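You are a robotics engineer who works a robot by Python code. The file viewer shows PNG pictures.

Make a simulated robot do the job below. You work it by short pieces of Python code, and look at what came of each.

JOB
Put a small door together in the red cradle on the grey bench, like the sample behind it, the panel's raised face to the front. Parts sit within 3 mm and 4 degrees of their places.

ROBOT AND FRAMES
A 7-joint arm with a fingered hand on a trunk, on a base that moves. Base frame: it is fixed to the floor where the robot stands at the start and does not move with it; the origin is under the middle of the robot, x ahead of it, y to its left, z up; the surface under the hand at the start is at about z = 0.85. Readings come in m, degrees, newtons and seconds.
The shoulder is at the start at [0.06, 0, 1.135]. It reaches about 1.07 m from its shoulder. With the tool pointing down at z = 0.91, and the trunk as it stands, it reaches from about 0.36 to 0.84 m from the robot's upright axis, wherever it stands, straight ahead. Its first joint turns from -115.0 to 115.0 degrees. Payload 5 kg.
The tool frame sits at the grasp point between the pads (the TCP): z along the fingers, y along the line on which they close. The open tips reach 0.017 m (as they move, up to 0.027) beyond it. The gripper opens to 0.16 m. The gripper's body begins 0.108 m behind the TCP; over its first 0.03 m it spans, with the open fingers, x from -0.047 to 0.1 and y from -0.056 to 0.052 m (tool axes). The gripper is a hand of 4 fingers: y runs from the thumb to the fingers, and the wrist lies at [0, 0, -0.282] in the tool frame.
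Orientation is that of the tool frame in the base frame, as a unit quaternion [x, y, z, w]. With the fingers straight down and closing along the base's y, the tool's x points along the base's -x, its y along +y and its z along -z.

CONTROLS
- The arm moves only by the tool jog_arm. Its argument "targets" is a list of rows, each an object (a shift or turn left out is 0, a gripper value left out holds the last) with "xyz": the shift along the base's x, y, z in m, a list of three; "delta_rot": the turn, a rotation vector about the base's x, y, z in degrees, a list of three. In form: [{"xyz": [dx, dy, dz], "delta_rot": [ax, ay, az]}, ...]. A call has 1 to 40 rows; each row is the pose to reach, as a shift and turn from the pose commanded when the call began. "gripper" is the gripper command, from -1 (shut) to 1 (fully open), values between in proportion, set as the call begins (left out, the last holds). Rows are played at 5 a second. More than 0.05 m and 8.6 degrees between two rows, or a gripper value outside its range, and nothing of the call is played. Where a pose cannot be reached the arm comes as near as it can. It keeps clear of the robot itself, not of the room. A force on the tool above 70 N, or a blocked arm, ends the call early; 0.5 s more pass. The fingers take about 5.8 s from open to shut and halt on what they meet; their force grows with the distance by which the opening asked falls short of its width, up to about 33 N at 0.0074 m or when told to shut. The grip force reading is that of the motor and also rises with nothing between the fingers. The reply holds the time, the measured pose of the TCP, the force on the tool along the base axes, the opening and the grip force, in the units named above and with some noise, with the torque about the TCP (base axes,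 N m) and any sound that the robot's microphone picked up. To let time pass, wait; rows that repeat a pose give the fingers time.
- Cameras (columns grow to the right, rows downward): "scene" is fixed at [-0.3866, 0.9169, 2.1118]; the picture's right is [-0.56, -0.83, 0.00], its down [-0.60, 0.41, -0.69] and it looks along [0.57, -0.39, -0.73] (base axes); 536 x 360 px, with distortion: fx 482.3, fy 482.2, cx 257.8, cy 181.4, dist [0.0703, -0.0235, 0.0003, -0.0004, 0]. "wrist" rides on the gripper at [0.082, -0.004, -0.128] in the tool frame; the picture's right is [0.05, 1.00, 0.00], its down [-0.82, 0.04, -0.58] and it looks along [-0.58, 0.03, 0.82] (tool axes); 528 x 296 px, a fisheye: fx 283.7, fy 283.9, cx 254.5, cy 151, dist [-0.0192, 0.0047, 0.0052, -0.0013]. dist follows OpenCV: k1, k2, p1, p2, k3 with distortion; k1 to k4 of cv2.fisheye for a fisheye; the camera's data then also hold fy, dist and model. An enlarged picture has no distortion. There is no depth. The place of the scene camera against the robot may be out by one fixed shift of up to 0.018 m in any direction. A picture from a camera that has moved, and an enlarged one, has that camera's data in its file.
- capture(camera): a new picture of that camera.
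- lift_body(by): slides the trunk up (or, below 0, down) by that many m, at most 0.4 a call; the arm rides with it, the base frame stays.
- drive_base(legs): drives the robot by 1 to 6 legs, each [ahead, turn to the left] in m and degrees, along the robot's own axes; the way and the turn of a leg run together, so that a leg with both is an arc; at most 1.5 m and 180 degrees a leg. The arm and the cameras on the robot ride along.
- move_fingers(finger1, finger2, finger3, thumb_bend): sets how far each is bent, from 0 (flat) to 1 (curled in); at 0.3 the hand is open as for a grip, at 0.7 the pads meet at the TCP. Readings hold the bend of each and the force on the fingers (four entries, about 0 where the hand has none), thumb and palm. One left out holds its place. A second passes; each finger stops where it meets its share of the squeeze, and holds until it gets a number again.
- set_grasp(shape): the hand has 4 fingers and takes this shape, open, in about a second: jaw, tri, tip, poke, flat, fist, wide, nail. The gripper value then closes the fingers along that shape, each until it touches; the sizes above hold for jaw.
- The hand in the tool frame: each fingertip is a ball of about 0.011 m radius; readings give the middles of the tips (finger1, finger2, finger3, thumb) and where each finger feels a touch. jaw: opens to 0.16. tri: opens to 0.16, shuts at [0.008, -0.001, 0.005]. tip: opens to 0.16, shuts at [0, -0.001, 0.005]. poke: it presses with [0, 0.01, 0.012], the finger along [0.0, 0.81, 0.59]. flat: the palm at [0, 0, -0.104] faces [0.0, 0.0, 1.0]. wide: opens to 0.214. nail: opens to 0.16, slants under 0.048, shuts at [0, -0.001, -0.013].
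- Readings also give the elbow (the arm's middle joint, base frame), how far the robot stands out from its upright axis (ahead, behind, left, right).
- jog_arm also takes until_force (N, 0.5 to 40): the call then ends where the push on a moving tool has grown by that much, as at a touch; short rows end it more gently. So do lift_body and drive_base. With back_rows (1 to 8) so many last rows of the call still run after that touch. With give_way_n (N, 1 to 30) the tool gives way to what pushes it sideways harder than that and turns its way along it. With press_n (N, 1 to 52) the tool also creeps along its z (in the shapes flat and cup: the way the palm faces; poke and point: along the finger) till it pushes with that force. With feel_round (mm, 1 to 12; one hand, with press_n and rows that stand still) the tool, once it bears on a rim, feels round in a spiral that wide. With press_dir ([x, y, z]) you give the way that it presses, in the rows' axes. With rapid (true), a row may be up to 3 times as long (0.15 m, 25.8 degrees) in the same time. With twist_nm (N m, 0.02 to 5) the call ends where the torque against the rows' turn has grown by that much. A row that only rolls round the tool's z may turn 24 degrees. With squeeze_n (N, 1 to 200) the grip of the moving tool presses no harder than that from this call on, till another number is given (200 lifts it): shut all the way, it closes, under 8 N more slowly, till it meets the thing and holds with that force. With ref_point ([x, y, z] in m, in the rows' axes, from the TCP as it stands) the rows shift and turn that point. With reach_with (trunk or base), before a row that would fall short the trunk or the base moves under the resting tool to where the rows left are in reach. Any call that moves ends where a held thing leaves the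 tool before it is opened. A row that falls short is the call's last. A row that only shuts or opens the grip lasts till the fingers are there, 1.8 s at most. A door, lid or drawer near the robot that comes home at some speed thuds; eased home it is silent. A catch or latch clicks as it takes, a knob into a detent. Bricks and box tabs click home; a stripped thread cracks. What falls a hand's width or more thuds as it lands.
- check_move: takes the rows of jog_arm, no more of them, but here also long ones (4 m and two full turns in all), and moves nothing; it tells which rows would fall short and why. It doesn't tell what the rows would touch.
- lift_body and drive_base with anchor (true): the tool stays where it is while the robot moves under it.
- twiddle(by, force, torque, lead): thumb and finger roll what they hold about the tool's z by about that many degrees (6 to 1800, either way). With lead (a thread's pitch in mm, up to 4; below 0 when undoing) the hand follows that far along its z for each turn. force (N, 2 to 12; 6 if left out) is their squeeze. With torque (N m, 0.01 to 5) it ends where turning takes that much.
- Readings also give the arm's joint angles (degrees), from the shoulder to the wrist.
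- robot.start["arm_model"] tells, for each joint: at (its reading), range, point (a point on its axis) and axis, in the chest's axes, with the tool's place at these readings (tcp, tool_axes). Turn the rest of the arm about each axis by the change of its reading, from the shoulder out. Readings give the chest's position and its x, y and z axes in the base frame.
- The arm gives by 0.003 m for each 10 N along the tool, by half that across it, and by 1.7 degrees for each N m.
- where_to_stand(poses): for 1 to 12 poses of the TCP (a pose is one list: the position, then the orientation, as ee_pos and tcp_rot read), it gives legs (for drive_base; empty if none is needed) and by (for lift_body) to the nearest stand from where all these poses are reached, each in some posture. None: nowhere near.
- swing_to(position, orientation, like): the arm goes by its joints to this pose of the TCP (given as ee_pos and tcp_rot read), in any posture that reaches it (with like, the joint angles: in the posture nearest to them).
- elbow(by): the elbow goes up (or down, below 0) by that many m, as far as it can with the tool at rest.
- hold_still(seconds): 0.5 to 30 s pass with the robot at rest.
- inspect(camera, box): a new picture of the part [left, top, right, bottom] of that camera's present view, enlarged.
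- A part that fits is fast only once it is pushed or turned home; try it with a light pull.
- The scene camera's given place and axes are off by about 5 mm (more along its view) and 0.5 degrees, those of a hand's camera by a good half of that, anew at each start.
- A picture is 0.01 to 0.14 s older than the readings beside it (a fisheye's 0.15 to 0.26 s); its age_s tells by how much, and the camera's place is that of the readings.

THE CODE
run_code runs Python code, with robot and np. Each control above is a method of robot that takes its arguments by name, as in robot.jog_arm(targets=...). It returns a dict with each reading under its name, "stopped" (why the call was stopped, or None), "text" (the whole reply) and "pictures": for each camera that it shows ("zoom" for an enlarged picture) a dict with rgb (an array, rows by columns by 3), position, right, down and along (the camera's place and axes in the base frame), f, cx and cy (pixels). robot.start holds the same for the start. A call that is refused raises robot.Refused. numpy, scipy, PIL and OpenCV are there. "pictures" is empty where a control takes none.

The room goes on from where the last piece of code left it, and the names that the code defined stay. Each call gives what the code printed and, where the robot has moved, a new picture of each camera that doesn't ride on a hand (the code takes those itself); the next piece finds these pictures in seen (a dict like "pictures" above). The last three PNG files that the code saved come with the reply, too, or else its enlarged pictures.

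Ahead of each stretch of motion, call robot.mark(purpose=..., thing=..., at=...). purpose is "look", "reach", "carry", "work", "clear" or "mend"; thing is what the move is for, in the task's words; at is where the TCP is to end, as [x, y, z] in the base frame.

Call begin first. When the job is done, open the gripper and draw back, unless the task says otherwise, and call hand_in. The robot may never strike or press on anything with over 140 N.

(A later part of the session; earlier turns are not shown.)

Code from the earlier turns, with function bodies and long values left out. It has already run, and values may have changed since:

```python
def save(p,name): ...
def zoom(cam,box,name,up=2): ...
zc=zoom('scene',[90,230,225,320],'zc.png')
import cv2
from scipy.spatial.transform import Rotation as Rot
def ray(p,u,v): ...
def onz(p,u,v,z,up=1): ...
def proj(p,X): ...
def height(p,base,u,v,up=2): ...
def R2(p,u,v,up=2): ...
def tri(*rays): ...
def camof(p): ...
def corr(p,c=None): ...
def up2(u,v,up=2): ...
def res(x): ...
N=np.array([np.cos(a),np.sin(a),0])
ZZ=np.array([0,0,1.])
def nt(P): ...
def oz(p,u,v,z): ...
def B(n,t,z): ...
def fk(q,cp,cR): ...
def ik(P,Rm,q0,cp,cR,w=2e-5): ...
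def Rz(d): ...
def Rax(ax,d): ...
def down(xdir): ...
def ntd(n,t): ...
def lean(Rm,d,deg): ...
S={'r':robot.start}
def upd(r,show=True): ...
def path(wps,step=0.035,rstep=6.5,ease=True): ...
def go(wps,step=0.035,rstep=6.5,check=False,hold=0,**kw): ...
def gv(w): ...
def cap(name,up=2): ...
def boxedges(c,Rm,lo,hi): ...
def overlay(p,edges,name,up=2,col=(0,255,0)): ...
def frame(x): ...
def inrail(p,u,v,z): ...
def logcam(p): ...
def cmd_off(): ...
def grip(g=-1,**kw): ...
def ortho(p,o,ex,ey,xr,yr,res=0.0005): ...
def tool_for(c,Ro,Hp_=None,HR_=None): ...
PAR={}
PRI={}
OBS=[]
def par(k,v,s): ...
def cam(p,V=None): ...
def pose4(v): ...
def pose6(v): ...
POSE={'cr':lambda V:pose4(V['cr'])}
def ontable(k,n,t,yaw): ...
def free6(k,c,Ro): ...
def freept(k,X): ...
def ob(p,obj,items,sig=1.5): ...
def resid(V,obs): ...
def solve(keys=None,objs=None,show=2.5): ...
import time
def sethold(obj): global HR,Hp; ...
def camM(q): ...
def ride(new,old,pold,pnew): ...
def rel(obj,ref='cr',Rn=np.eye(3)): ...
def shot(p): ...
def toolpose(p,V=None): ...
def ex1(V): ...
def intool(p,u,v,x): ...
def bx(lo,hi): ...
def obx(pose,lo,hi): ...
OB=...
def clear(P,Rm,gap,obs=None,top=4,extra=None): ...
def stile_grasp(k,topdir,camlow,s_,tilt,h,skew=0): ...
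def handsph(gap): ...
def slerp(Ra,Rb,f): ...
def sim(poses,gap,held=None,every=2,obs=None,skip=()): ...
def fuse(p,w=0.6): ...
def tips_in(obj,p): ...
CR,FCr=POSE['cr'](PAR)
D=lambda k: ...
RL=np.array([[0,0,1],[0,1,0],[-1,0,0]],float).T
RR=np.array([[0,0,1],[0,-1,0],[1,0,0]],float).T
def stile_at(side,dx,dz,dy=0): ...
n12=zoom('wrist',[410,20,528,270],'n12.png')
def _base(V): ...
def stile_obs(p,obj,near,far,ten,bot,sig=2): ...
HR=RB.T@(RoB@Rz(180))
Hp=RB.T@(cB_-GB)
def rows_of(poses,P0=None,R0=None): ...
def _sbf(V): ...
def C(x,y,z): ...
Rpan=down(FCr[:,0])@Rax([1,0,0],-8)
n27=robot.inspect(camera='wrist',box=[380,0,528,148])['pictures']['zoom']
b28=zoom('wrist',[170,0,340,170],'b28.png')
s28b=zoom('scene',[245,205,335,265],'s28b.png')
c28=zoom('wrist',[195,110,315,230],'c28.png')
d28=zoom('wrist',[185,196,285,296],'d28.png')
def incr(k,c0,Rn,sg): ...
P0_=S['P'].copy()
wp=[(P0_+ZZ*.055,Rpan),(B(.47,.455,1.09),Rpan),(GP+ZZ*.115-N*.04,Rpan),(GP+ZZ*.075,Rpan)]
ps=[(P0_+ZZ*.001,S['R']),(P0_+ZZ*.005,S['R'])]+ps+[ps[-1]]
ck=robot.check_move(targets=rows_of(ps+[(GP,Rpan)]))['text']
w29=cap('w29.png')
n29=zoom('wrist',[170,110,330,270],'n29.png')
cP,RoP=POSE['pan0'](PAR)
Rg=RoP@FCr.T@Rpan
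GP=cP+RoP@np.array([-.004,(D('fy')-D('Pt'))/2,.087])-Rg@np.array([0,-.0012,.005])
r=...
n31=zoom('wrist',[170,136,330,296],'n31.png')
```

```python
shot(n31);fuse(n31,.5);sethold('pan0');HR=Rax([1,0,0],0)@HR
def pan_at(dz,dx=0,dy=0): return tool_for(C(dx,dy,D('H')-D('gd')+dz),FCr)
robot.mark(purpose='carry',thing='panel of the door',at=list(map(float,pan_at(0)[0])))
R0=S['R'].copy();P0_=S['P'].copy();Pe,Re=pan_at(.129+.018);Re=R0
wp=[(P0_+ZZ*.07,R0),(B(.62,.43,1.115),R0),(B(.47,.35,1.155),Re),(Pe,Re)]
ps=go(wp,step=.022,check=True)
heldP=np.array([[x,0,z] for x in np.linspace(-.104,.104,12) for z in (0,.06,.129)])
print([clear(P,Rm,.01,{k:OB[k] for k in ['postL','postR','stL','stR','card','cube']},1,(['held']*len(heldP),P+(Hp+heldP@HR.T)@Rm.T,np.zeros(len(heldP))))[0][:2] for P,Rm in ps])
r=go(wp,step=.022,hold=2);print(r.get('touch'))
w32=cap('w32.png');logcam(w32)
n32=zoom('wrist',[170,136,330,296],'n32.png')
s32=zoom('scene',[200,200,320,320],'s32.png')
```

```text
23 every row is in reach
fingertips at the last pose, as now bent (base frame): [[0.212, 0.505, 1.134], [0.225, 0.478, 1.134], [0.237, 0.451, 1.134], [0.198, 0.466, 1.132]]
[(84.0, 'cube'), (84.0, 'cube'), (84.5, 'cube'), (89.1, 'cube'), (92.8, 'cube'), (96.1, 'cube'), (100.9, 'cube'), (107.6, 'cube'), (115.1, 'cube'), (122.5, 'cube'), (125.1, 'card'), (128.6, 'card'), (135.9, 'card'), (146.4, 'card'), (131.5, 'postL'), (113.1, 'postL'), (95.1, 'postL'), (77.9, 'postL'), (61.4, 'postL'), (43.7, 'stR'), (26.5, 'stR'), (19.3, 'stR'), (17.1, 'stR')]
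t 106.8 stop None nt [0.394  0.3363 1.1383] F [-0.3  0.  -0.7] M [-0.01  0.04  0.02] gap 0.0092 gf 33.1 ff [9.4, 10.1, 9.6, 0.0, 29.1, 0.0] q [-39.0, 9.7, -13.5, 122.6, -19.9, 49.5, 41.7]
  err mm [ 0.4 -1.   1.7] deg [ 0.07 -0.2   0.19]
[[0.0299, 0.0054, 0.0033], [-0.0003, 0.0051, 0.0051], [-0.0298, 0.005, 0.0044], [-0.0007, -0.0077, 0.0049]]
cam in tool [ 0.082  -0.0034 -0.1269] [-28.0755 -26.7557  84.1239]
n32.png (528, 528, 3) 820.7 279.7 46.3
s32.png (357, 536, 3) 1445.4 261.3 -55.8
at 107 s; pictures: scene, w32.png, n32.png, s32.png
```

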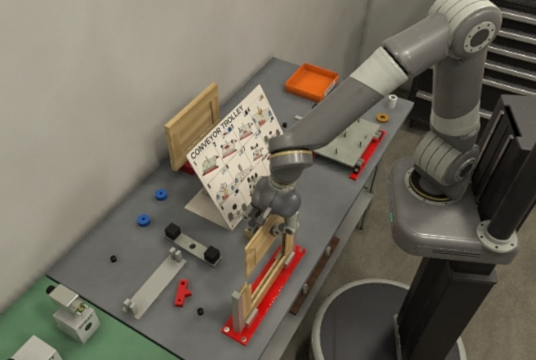

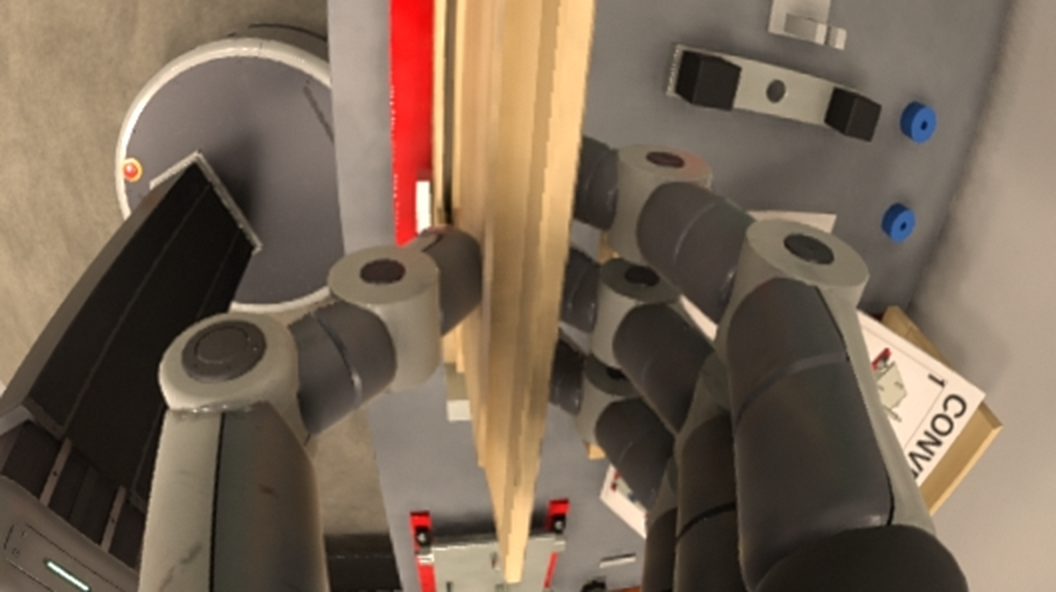

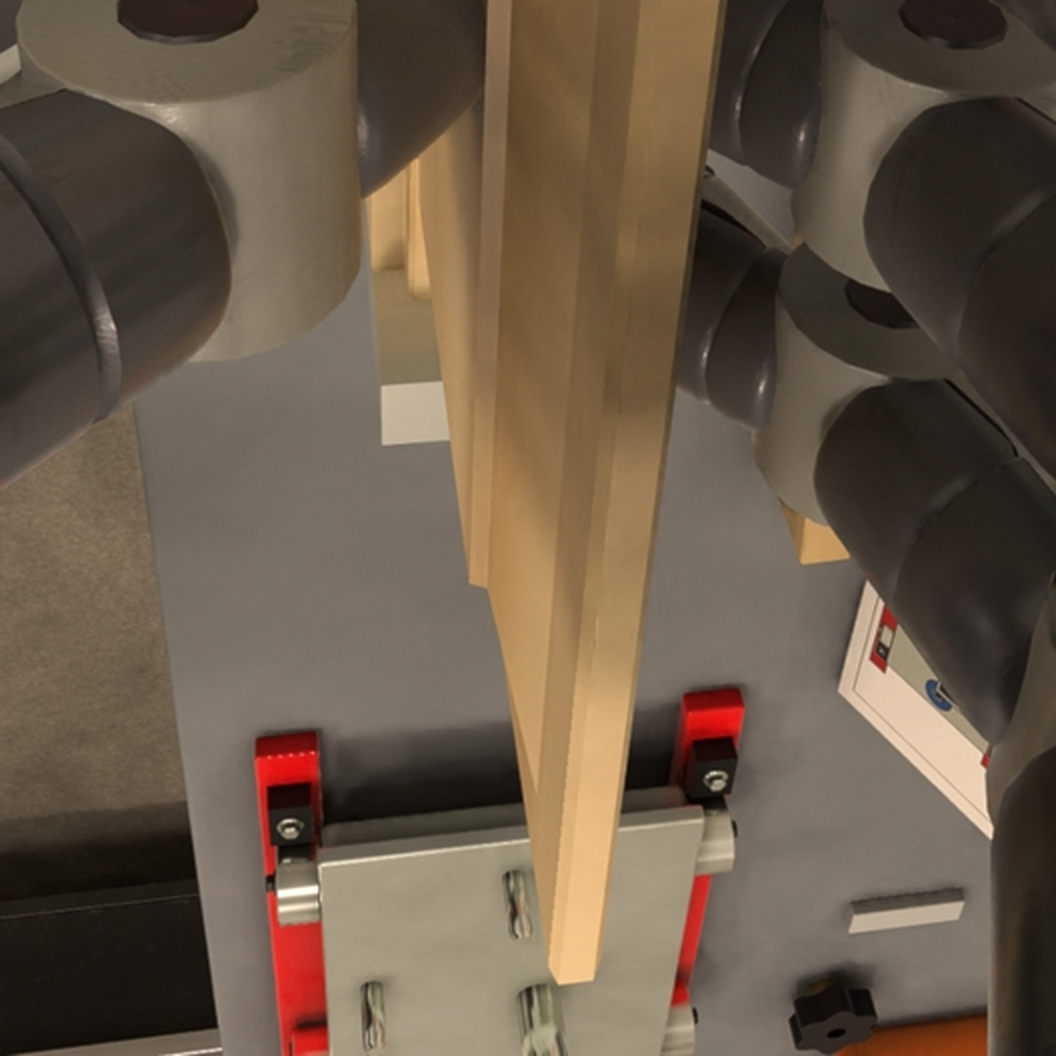

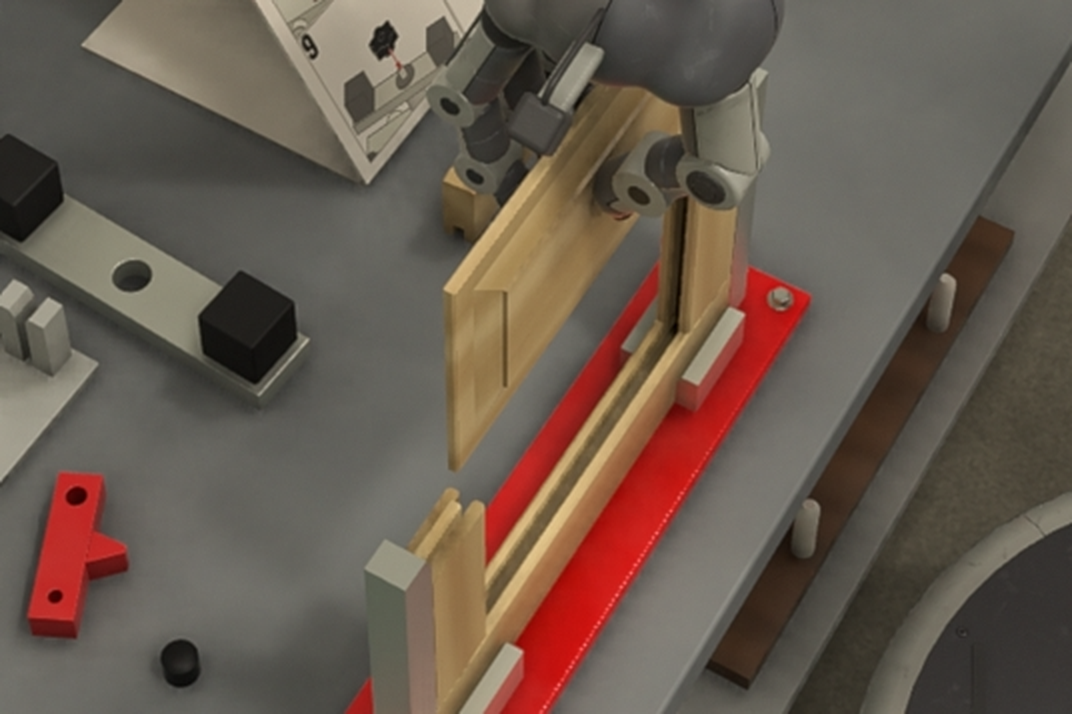

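```python
n32b=zoom('wrist',[185,0,315,130],'n32b.png')
s32b=zoom('scene',[205,240,295,300],'s32b.png')
n32c=zoom('wrist',[200,155,260,215],'n32c.png')
```

```text
n32b.png (528, 528, 3) 990.8 282.6 601.1
s32b.png (357, 536, 3) 2875.7 314.3 -347.9
n32c.png (528, 528, 3) 1969.7 439.5 21.2
at 107 s; pictures: n32b.png, s32b.png, n32c.png
```

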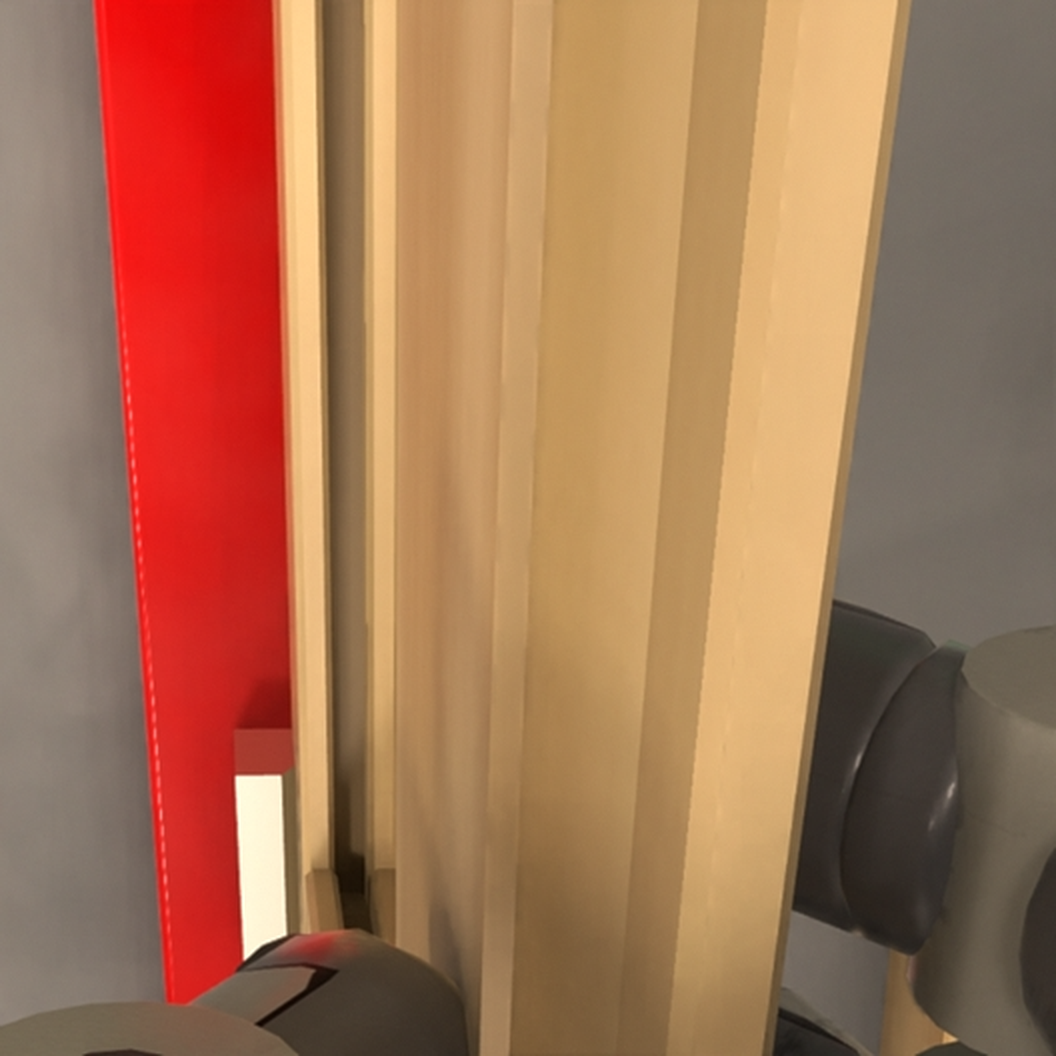

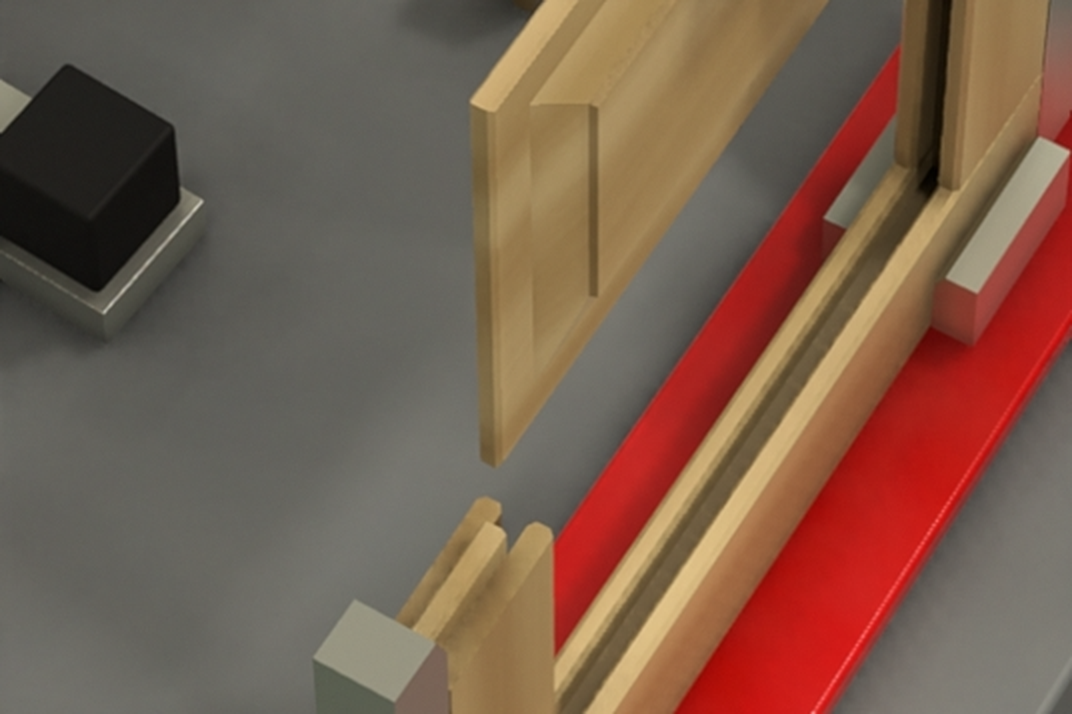

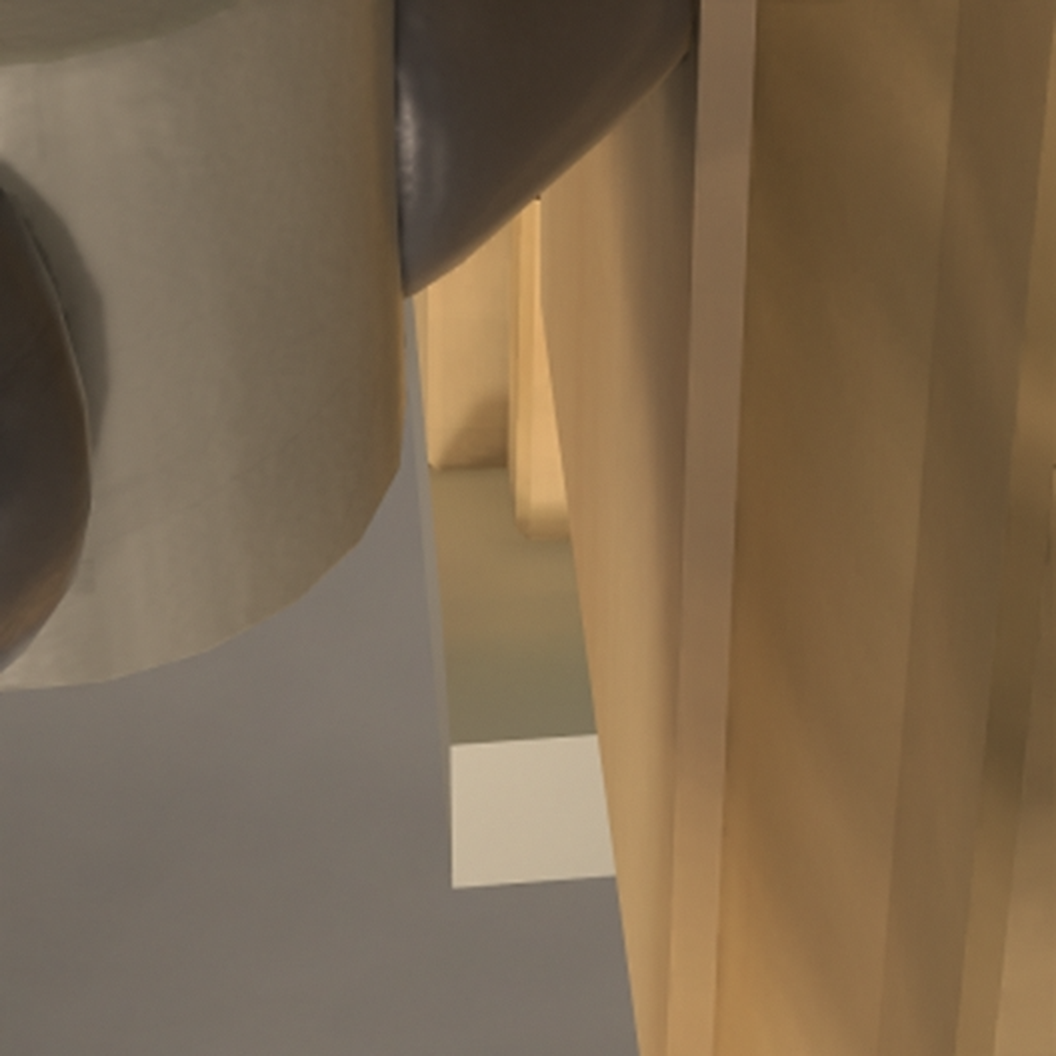

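```python
OBS[:]=[o for o in OBS if not (o[1]=='pan0' and o[4]=='-Pw+pc,Pt,Ph') and o[1] not in ('hB4','base2','L2','L3','hB0','hB1')]
free6('hP',S['P']+S['R']@Hp,S['R']@HR)
par('base3',np.zeros(6),[.0004,.0004,.00005,.002,.0002,.003])
def _b3(V): c,Ro=POSE['cr'](V); return c+Ro@V['base3'][:3],Ro@Rot.from_rotvec(V['base3'][3:]).as_matrix()
POSE['base3']=_b3
ob(d28,'base3',[(521,0,'0,gw,H-ch',0),(626,0,'0,-W,H-ch',0),(516,365,'0,gw,H-ch',0)],2)
ob(c28,'base3',[(331,330,'0,gw,H-ch',0),(436,555,'0,-W,H-ch',0)],2)
ob(n32b,'base3',[(323,0,'0,gw,H-ch',0),(334,860,'0,gw,H-ch',0),(274,0,'0,W,0',0)],2)
ob(n32b,'cr',[(234,729,'-g0,go,0'),(235,775,'-g0,go,hg'),(281,775,'-g0,gi+cg,hg'),(243,960,'0,go,hg',0)])
ob(n32c,'cr',[(450,745,'-Lp-cp,wp,hp'),(452,888,'-Lp-dp,wp,hp'),(598,734,'-Lp-cp,0,hp',1)],2.5)
ob(n32,'plate1',[(320,864,'0,0,0')],3);ob(n32,'plate4',[(701,820,'0,0,0')],3)
ob(n32,'hP',[(559,984,'-Pw,Pt-pc,Ph'),(595,981,'-Pw,-Pt+pc,Ph'),(469,583,'-Pw+b2,fy,Ph-b2'),(728,0,'0,-Pt,Ph-pc',0)],2)
ob(n32c,'hP',[(541,297,'-Pw+b2,fy,b2',0),(638,1050,'-Pw+b2,fy,b2',2),(548,360,'-Pw+b2,fy,b2',2),(700,20,'0,fy,Ph-b2',0)],3)
ob(n32b,'hP',[(398,0,'0,fy,b2',0),(514,0,'0,fy,Ph-b2',0),(698,0,'0,Pt,Ph-b1',0),(767,0,'0,Pt,Ph-pc',0),(898,0,'0,-Pt+pc,Ph',0),(912,0,'0,-Pt,Ph-pc',0),(775,1055,'0,-Pt,Ph-pc',0),(666,1055,'0,Pt,Ph-pc',0),(479,1055,'0,fy,Ph-b2',0)],2.5)
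ob(s32b,'hP',[(597,107,'Pw-b2,fy,Ph-b2'),(598,297,'Pw-b2,fy,b2'),(530,104,'Pw-b1,Pt,Ph-b1'),(479,106,'Pw,0,Ph'),(489,465,'Pw,0,0'),(826,0,'0,Pt,pc',0),(543,0,'0,-Pt+pc,Ph',0)],2.5)
ob(s32b,'L4',[(484,496,'Ls,-W+ch,H'),(550,526,'Ls,W-ch,H'),(536,521,'Ls,gw+ch,H'),(496,525,'Ls+tl,0,H-gd')],2.5)
ob(s32b,'cr',[(313,657,'Lp+dp,-wp,hp'),(356,600,'Lp+cp,-wp,hp'),(436,643,'Lp+cp,wp,hp'),(395,702,'Lp+dp,wp,hp')])
t0=time.time();sd=solve(show=3.2);print(time.time()-t0)
CR,FCr=POSE['cr'](PAR)
rel('hP');rel('L4','cr',RL);rel('R4','cr',RR);rel('base3');print({k:round(D(k)*1000,1) for k in ['Pw','Ph','Pt','pc','b1','b2','fy','H','gd','gw','Lp','L']})
```

```text
cost 196.7 n 567
36.24702262878418
hP in cr [ -0.61  -3.02 183.1 ] [ 0.09 -0.01  0.11]
L4 in cr [140.22   0.27  99.25] [-0.27 -0.01  1.38]
R4 in cr [-140.84    0.19   99.37] [-0.14  0.01 -0.17]
base3 in cr [0.   0.27 0.  ] [-0.03 -0.   -0.11]
{'Pw': np.float64(104.2), 'Ph': np.float64(129.1), 'Pt': np.float64(3.0), 'pc': np.float64(1.0), 'b1': np.float64(14.0), 'b2': np.float64(30.5), 'fy': np.float64(9.0), 'H': np.float64(44.8), 'gd': np.float64(10.0), 'gw': np.float64(3.1), 'Lp': np.float64(140.5), 'L': np.float64(139.8)}
at 107 s; pictures: none, as the robot has not moved
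```

```python
fuse(n32,1);sethold('hP')
z_seat=D('H')-D('gd')
r=go([pan_at(.170-z_seat,-.0002,.00025),pan_at(.158-z_seat,-.0002,.00025)],step=.004,until_force=3)
n33=zoom('wrist',[185,0,315,130],'n33.png')
s33=zoom('scene',[205,240,295,300],'s33.png')
n33c=zoom('wrist',[200,175,260,235],'n33c.png')
```

```text
t 108.7 stop None nt [0.3893 0.3386 1.1141] F [-0.1 -0.9 -1.7] M [-0.01 -0.03 -0.02] gap 0.0092 gf 32.5 ff [9.5, 10.0, 9.6, 0.0, 29.2, 0.1] q [-39.2, 11.9, -13.1, 124.0, -18.7, 45.4, 43.8]
  err mm [-1.7  1.8  3. ] deg [0.06 0.2  0.28]
n33.png (528, 528, 3) 990.8 282.6 601.1
s33.png (357, 536, 3) 2875.7 314.3 -347.9
n33c.png (528, 528, 3) 1969.7 442.2 -124.5
at 109 s; pictures: scene, n33.png, s33.png, n33c.png
```

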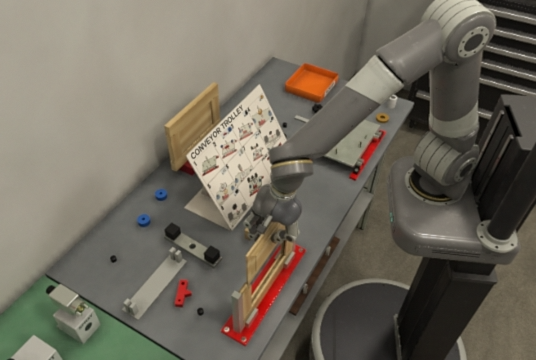

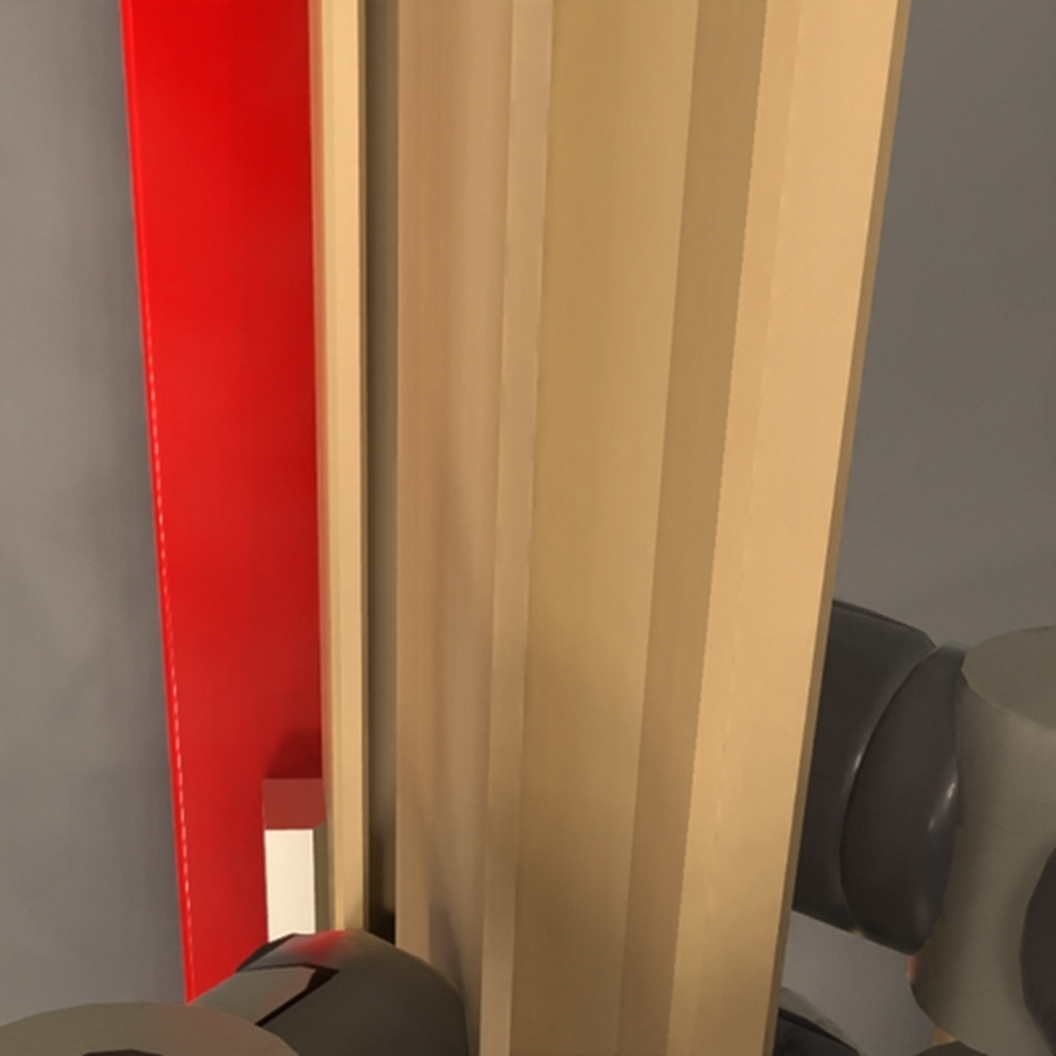

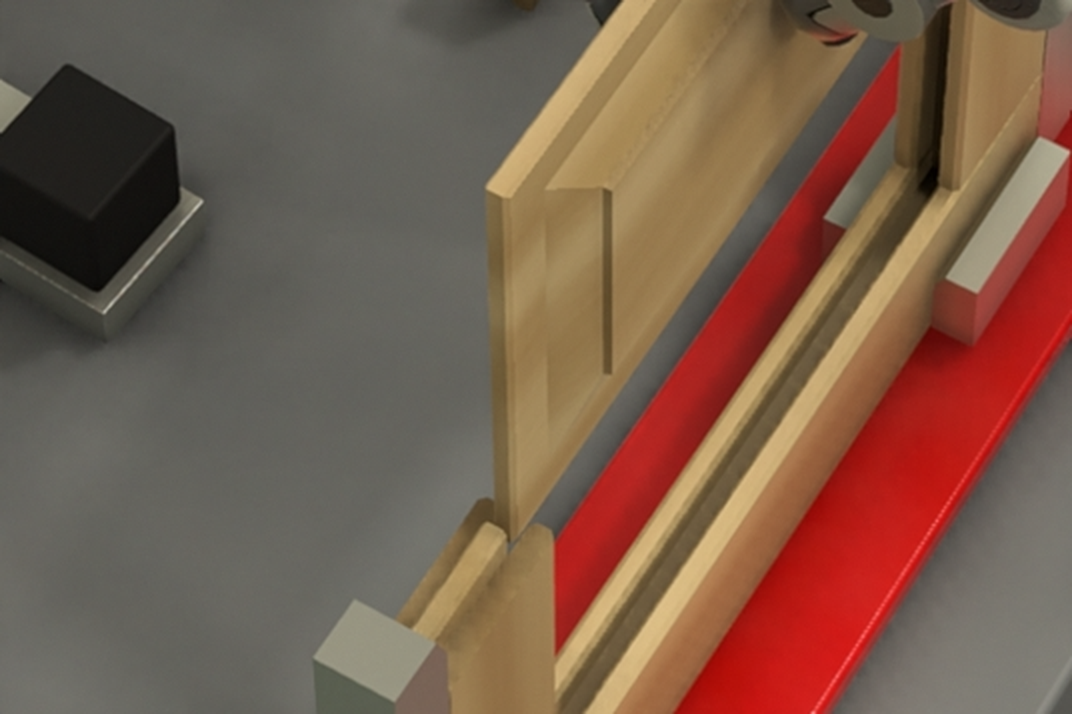

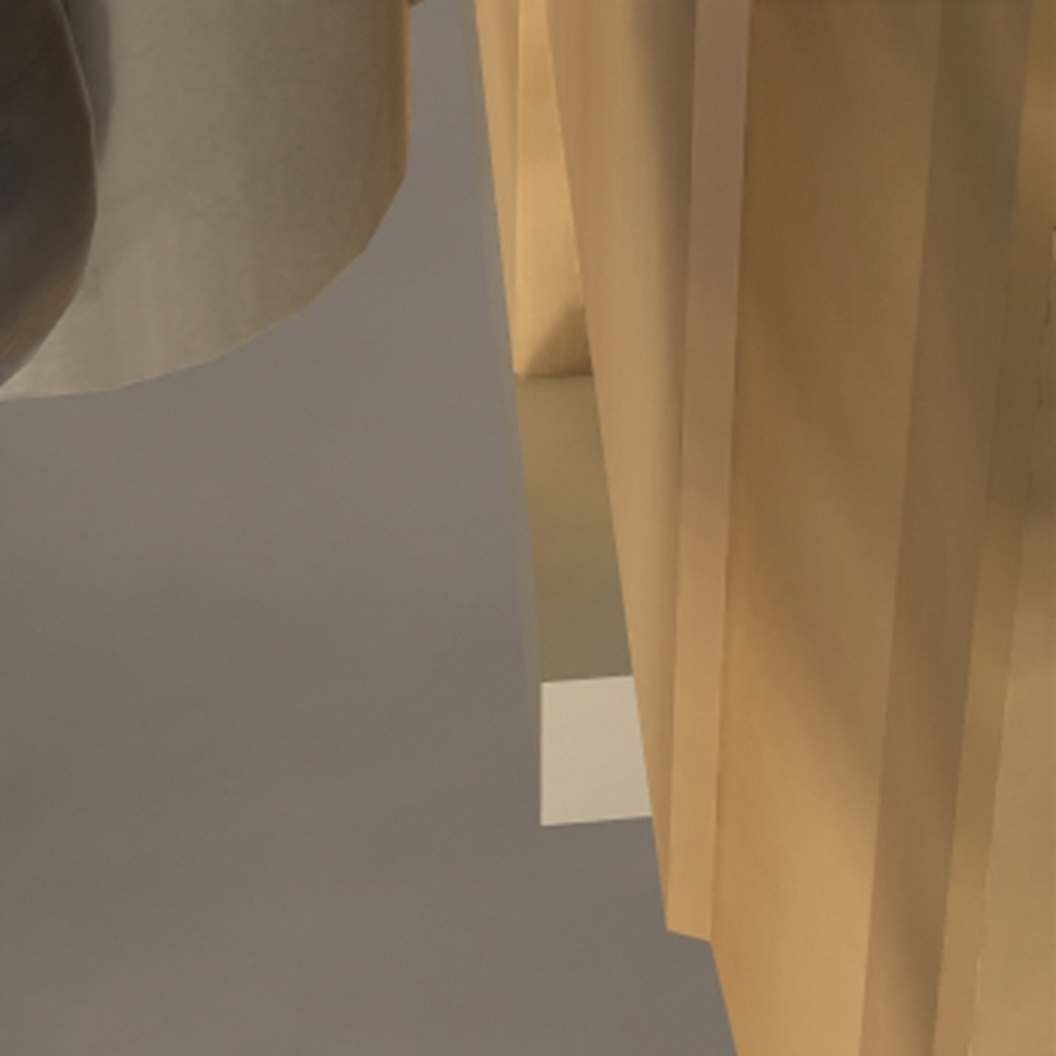

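```python
ride('hP2','hP',n32,n33)
ob(n33,'base3',[(364,0,'0,gw,H-ch',0),(369,900,'0,gw,H-ch',0),(309,0,'0,W,0',0)],2)
ob(n33,'cr',[(262,778,'-g0,go,0'),(264,829,'-g0,go,hg'),(313,829,'-g0,gi+cg,hg')])
ob(n33c,'cr',[(541,683,'-Lp-cp,wp,hp'),(541,826,'-Lp-dp,wp,hp')],2.5)
ob(s33,'hP2',[(612,191,'Pw-b2,fy,Ph-b2'),(612,375,'Pw-b2,fy,b2'),(546,189,'Pw-b1,Pt,Ph-b1'),(494,191,'Pw,0,Ph'),(520,533,'0,Pt,pc',0),(860,47,'0,Pt,pc',0),(622,0,'0,-Pt+pc,Ph',0)],2.5)
solve([shot(n33)],['hP2','cr','base3'],show=3);print(PAR[shot(n33)]*1000);rel('hP2')
def ends(obj,x,z=0):
    c,Ro=POSE[obj](PAR)
    for s_ in (1,-1): print((FCr.T@(c+Ro@[s_*x,0,z]-CR)*1000).round(2))
ends('hP2',.1042)
for k in ('L4','R4'):
    c,Ro=POSE[k](PAR);print(k,(FCr.T@(c+Ro@[.055,0,.035]-CR)*1000).round(2))
```

```text
cost 51.3 n 199
[-0.2975  0.0178 -0.242  -4.0627 -0.4439  0.3379]
hP2 in cr [  1.04   1.77 160.33] [0.17 0.19 0.03]
[105.24   1.82 159.99]
[-103.16    1.72  160.68]
L4 [105.22  -0.32 154.25]
R4 [-105.83    0.22  154.36]
at 109 s; pictures: none, as the robot has not moved
```

```python
fuse(n33,1);sethold('hP2')
robot.mark(purpose='work',thing='panel of the door',at=list(map(float,pan_at(0)[0])))
r=go([pan_at(.1585-z_seat,-.0003,.0),pan_at(.142-z_seat,-.0003,.0)],step=.002,until_force=3)
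n34=zoom('wrist',[185,0,315,130],'n34.png')
s34=zoom('scene',[205,240,295,300],'s34.png')
n34c=zoom('wrist',[200,175,260,235],'n34c.png')
```

```text
t 110.4 stop stopped in row 6: the force on the tool changed by as much as was asked; the commanded pose now lies on the row's line, as far along as the tool got nt [0.3911 0.3365 1.1089] F [ 0.2 -0.3 -1.2] M [-0.    0.01  0.02] gap 0.0093 gf 32.8 ff [10.2, 9.3, 10.4, 0.0, 30.0, 0.0] q [-39.1, 12.3, -13.2, 124.6, -18.6, 43.9, 44.5]
  err mm [-0.2 -0.1 13.8] deg [ 0.31 -0.19  0.14]
n34.png (528, 528, 3) 990.8 282.6 601.1
s34.png (357, 536, 3) 2875.7 314.3 -347.9
n34c.png (528, 528, 3) 1969.7 442.2 -124.5
at 110 s; pictures: scene, n34.png, s34.png, n34c.png
```

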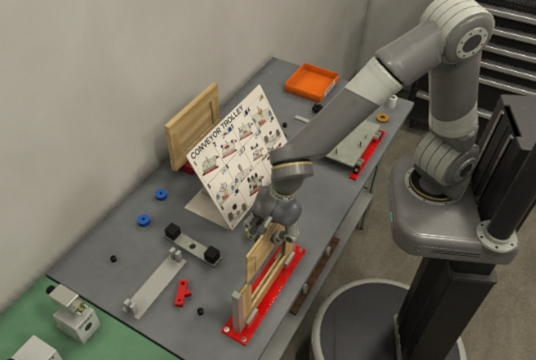

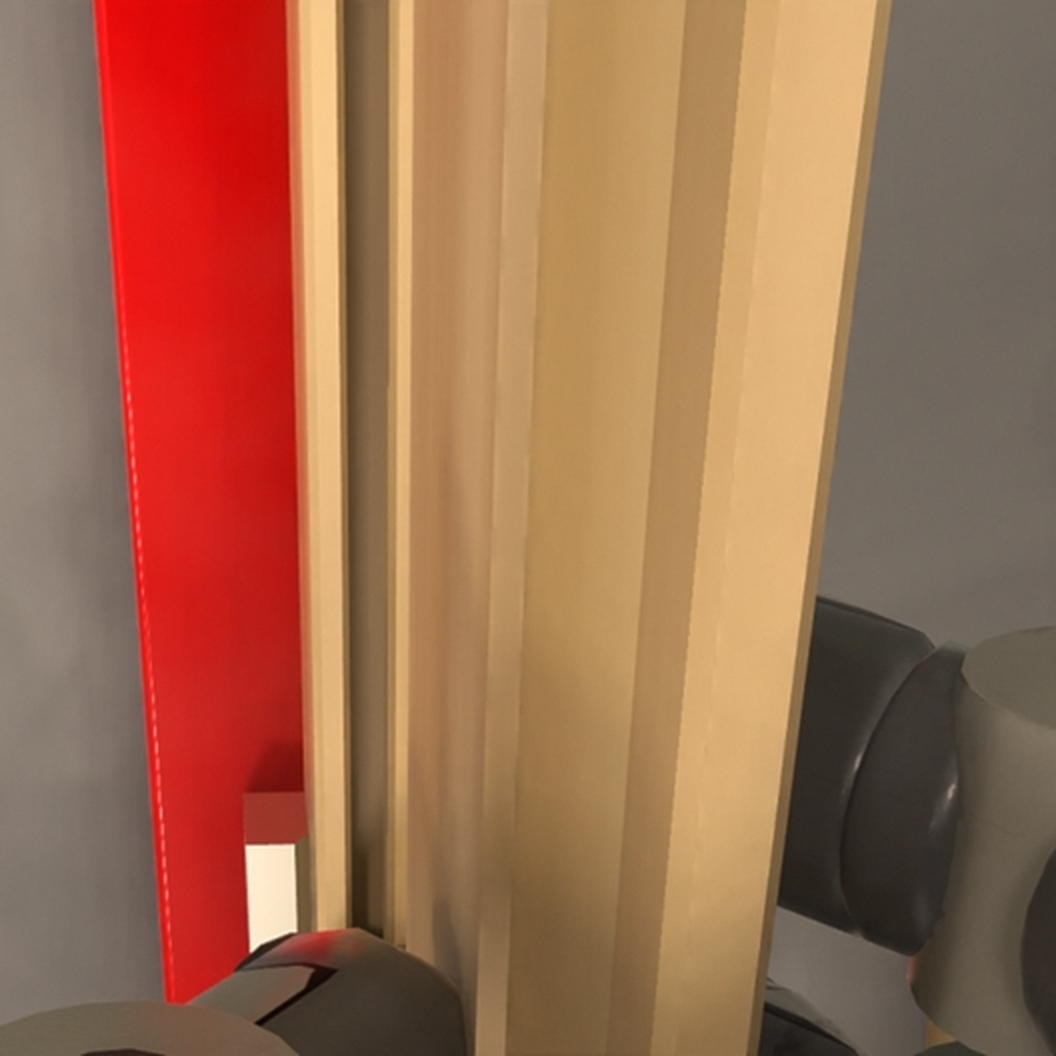

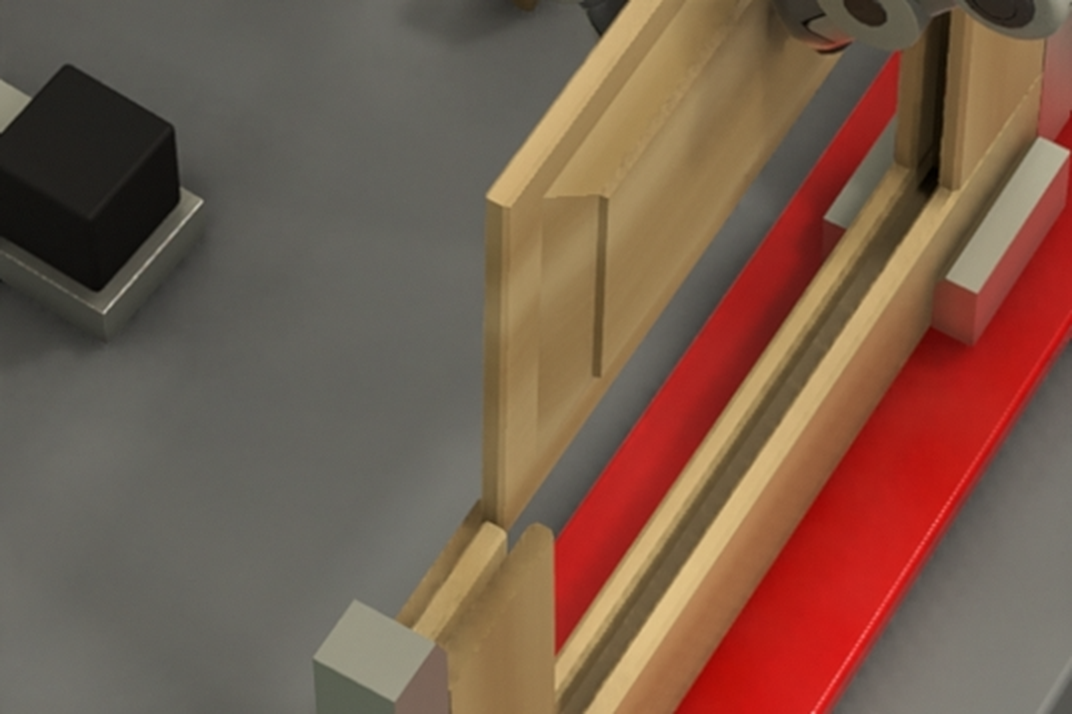

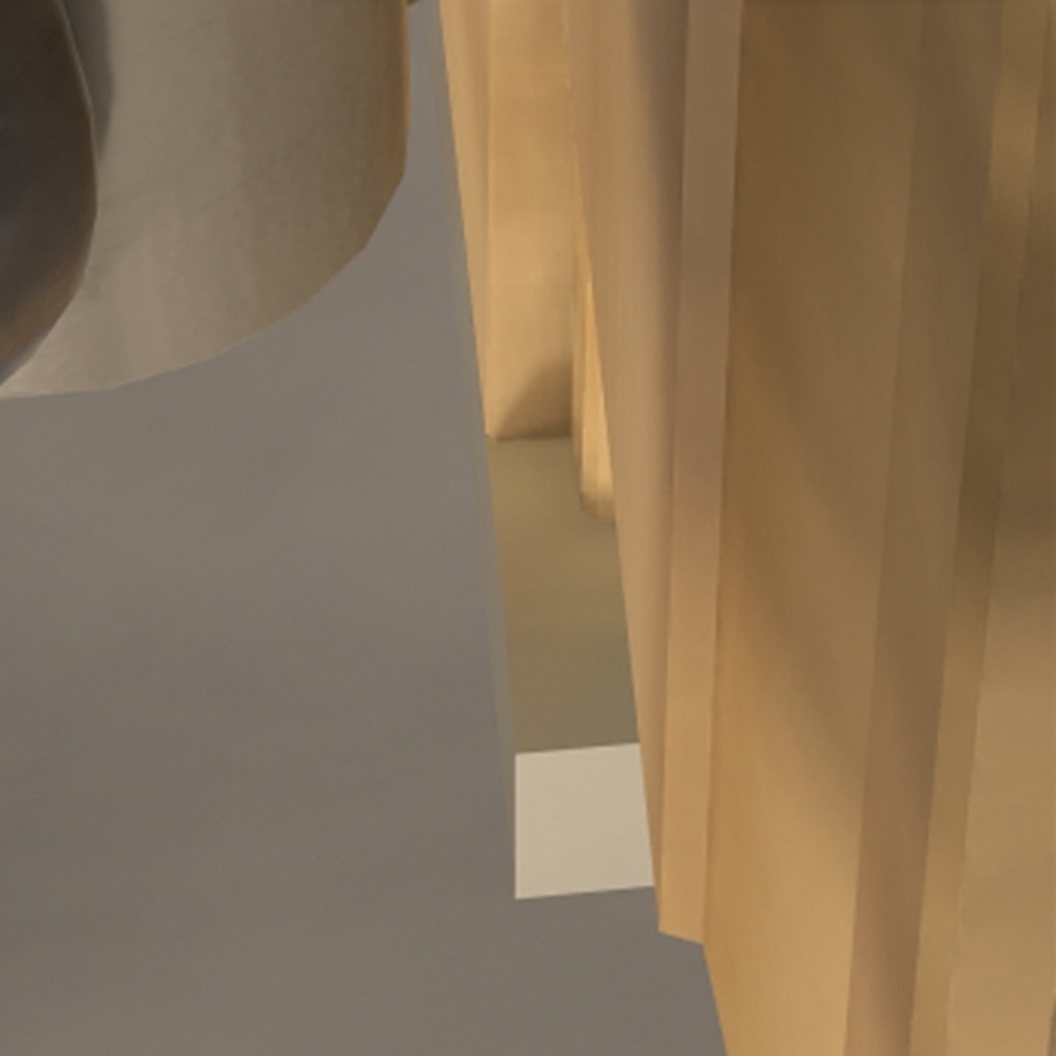

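```python
n34a=zoom('wrist',[170,136,330,296],'n34a.png')
s34b=zoom('scene',[240,205,330,265],'s34b.png')
def edge(p,u,v,w=6,dv=8):
    im=cv2.GaussianBlur(p['rgb'].astype(float),(0,0),.7);x,y=up2(u,v);y=int(np.clip(round(y),1,im.shape[0]-2));x0=int(round(x))
    g=np.linalg.norm(np.gradient(im[y-1:y+2].mean(0),axis=0),axis=1);i=x0-w//2+g[x0-w//2:x0+w//2+1].argmax()
    o=np.clip((g[i-1]-g[i+1])/(2*(g[i-1]-2*g[i]+g[i+1])),-1,1);return ((i+o)*2+.5,y*2+.5)
def obl(p,obj,items,sig=1.5):
    it=[(*edge(p,u,v),e,ax) for u,v,e,ax in items];print([round(a[0]-b[0],1) for a,b in zip(it,items)]);ob(p,obj,it,sig)
free6('hP3',S['P']+S['R']@Hp,S['R']@HR)
obl(n34,'base3',[(344,4,'0,gw,H-ch',0),(351,900,'0,gw,H-ch',0),(287,4,'0,W,0',0),(414,4,'0,-W,H-ch',0)][:3])
ob(n34,'cr',[(244,793,'-g0,go,0'),(246,845,'-g0,go,hg'),(295,845,'-g0,gi+cg,hg')])
ob(n34c,'cr',[(515,754,'-Lp-cp,wp,hp'),(516,899,'-Lp-dp,wp,hp')],2.5)
obl(n34,'hP3',[(414,4,'0,fy,b2',0),(407,800,'0,fy,b2',0),(508,4,'0,fy,Ph-b2',0),(684,4,'0,Pt,Ph-b1',0),(745,4,'0,Pt,Ph-pc',0),(876,4,'0,-Pt+pc,Ph',0),(892,4,'0,-Pt,Ph-pc',0),(776,900,'0,-Pt,Ph-pc',0),(652,1050,'0,Pt,Ph-pc',0),(474,1050,'0,fy,Ph-b2',0)],2)
ob(n34c,'hP3',[(659,932,'-Pw+b2,fy,Ph-b2'),(614,540,'-Pw+b2,fy,b2',2)],3)
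ob(s34,'hP3',[(607,198,'Pw-b2,fy,Ph-b2'),(601,377,'Pw-b2,fy,b2'),(542,198,'Pw-b1,Pt,Ph-b1'),(494,201,'Pw,0,Ph'),(512,527,'0,Pt,pc',0),(838,60,'0,Pt,pc',0),(629,0,'0,-Pt+pc,Ph',0),(482,490,'Pw-pc,-Pt,0',2)],2.5)
solve(['hP3',shot(n34)],['hP3','cr','base3'],show=3);print(PAR[shot(n34)]*1000);rel('hP3');ends('hP3',.1042)
```

```text
n34a.png (528, 528, 3) 820.7 279.7 46.3
s34b.png (357, 536, 3) 2875.7 105.8 -140.5
[np.float64(-1.1), np.float64(-5.7), np.float64(-1.7)]
[np.float64(-1.0), np.float64(-0.1), np.float64(0.2), np.float64(1.0), np.float64(0.8), np.float64(-0.2), np.float64(-1.3), np.float64(0.7), np.float64(-1.8), np.float64(0.6)]
  big base3 0,gw,H-ch [345.3119 900.5   ] [6.6]
cost 59.3 n 220
[-0.188  -1.0767  1.3376 -0.1088 -0.0392  2.038 ]
hP3 in cr [ -0.83  -2.62 153.89] [-1.36  0.22 -0.17]
[103.37  -2.94 153.5 ]
[-105.02   -2.31  154.29]
at 110 s; pictures: n34a.png, s34b.png
```

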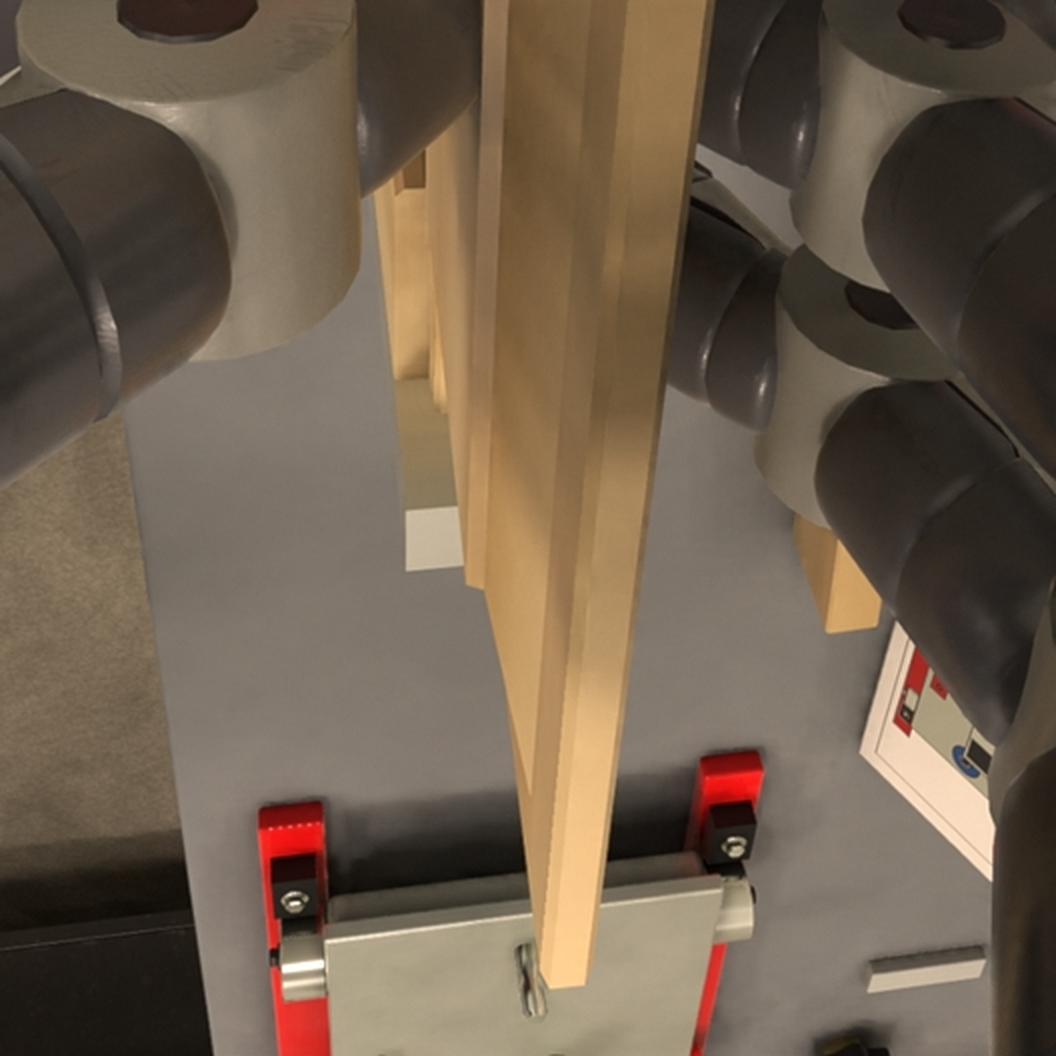

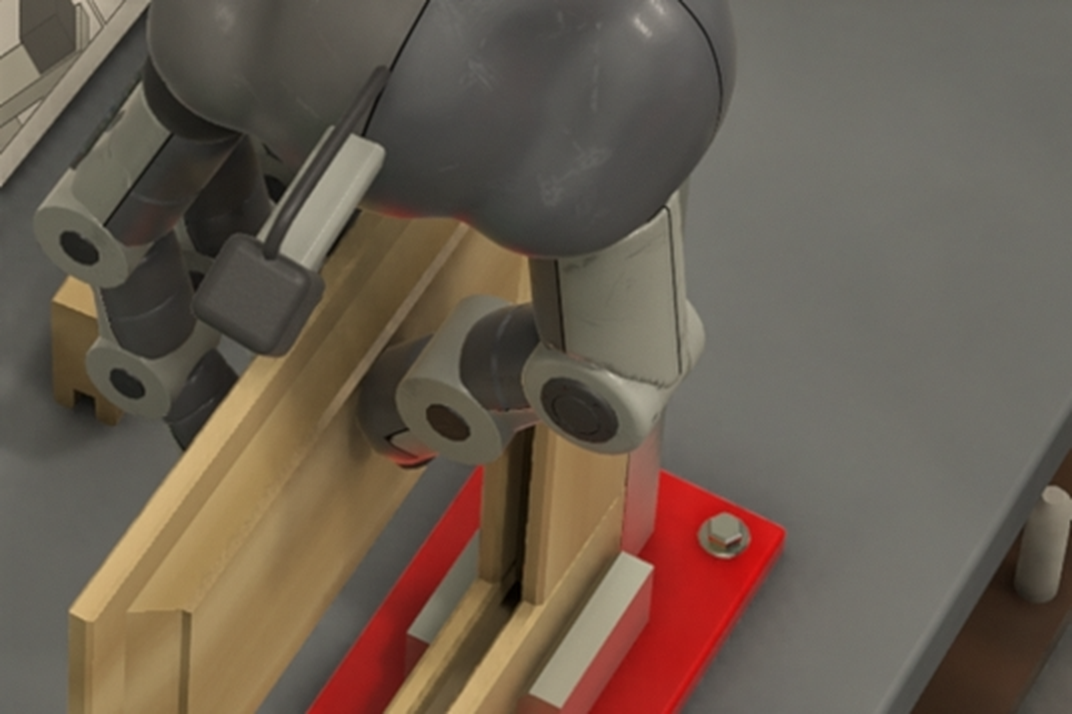

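```python
OBS[:]=[o for o in OBS if not (o[0] is n34 and o[1]=='base3' and o[2][1]>400)]
fuse(n34,1);sethold('hP3')
robot.mark(purpose='mend',thing='panel of the door',at=list(map(float,pan_at(.1565-z_seat)[0])))
r=go([(S['P']+ZZ*.002,S['R']),pan_at(.1565-z_seat,-.0003,.0001)],step=.0015,rstep=1,hold=2)
n35=zoom('wrist',[185,0,315,130],'n35.png')
s35=zoom('scene',[205,240,295,300],'s35.png')
n35c=zoom('wrist',[200,175,260,235],'n35c.png')
```

```text
t 112.1 stop None nt [0.3897 0.3353 1.1107] F [ 0.2  0.2 -1.9] M [0.01 0.   0.  ] gap 0.0093 gf 32.7 ff [10.2, 9.5, 10.4, 0.0, 30.0, 0.0] q [-37.9, 12.3, -12.8, 123.9, -16.9, 45.4, 41.6]
  err mm [-1.6 -1.5  0.7] deg [-0.16  0.21 -0.07]
n35.png (528, 528, 3) 990.8 282.6 601.1
s35.png (357, 536, 3) 2875.7 314.3 -347.9
n35c.png (528, 528, 3) 1969.7 442.2 -124.5
at 112 s; pictures: scene, n35.png, s35.png, n35c.png
```

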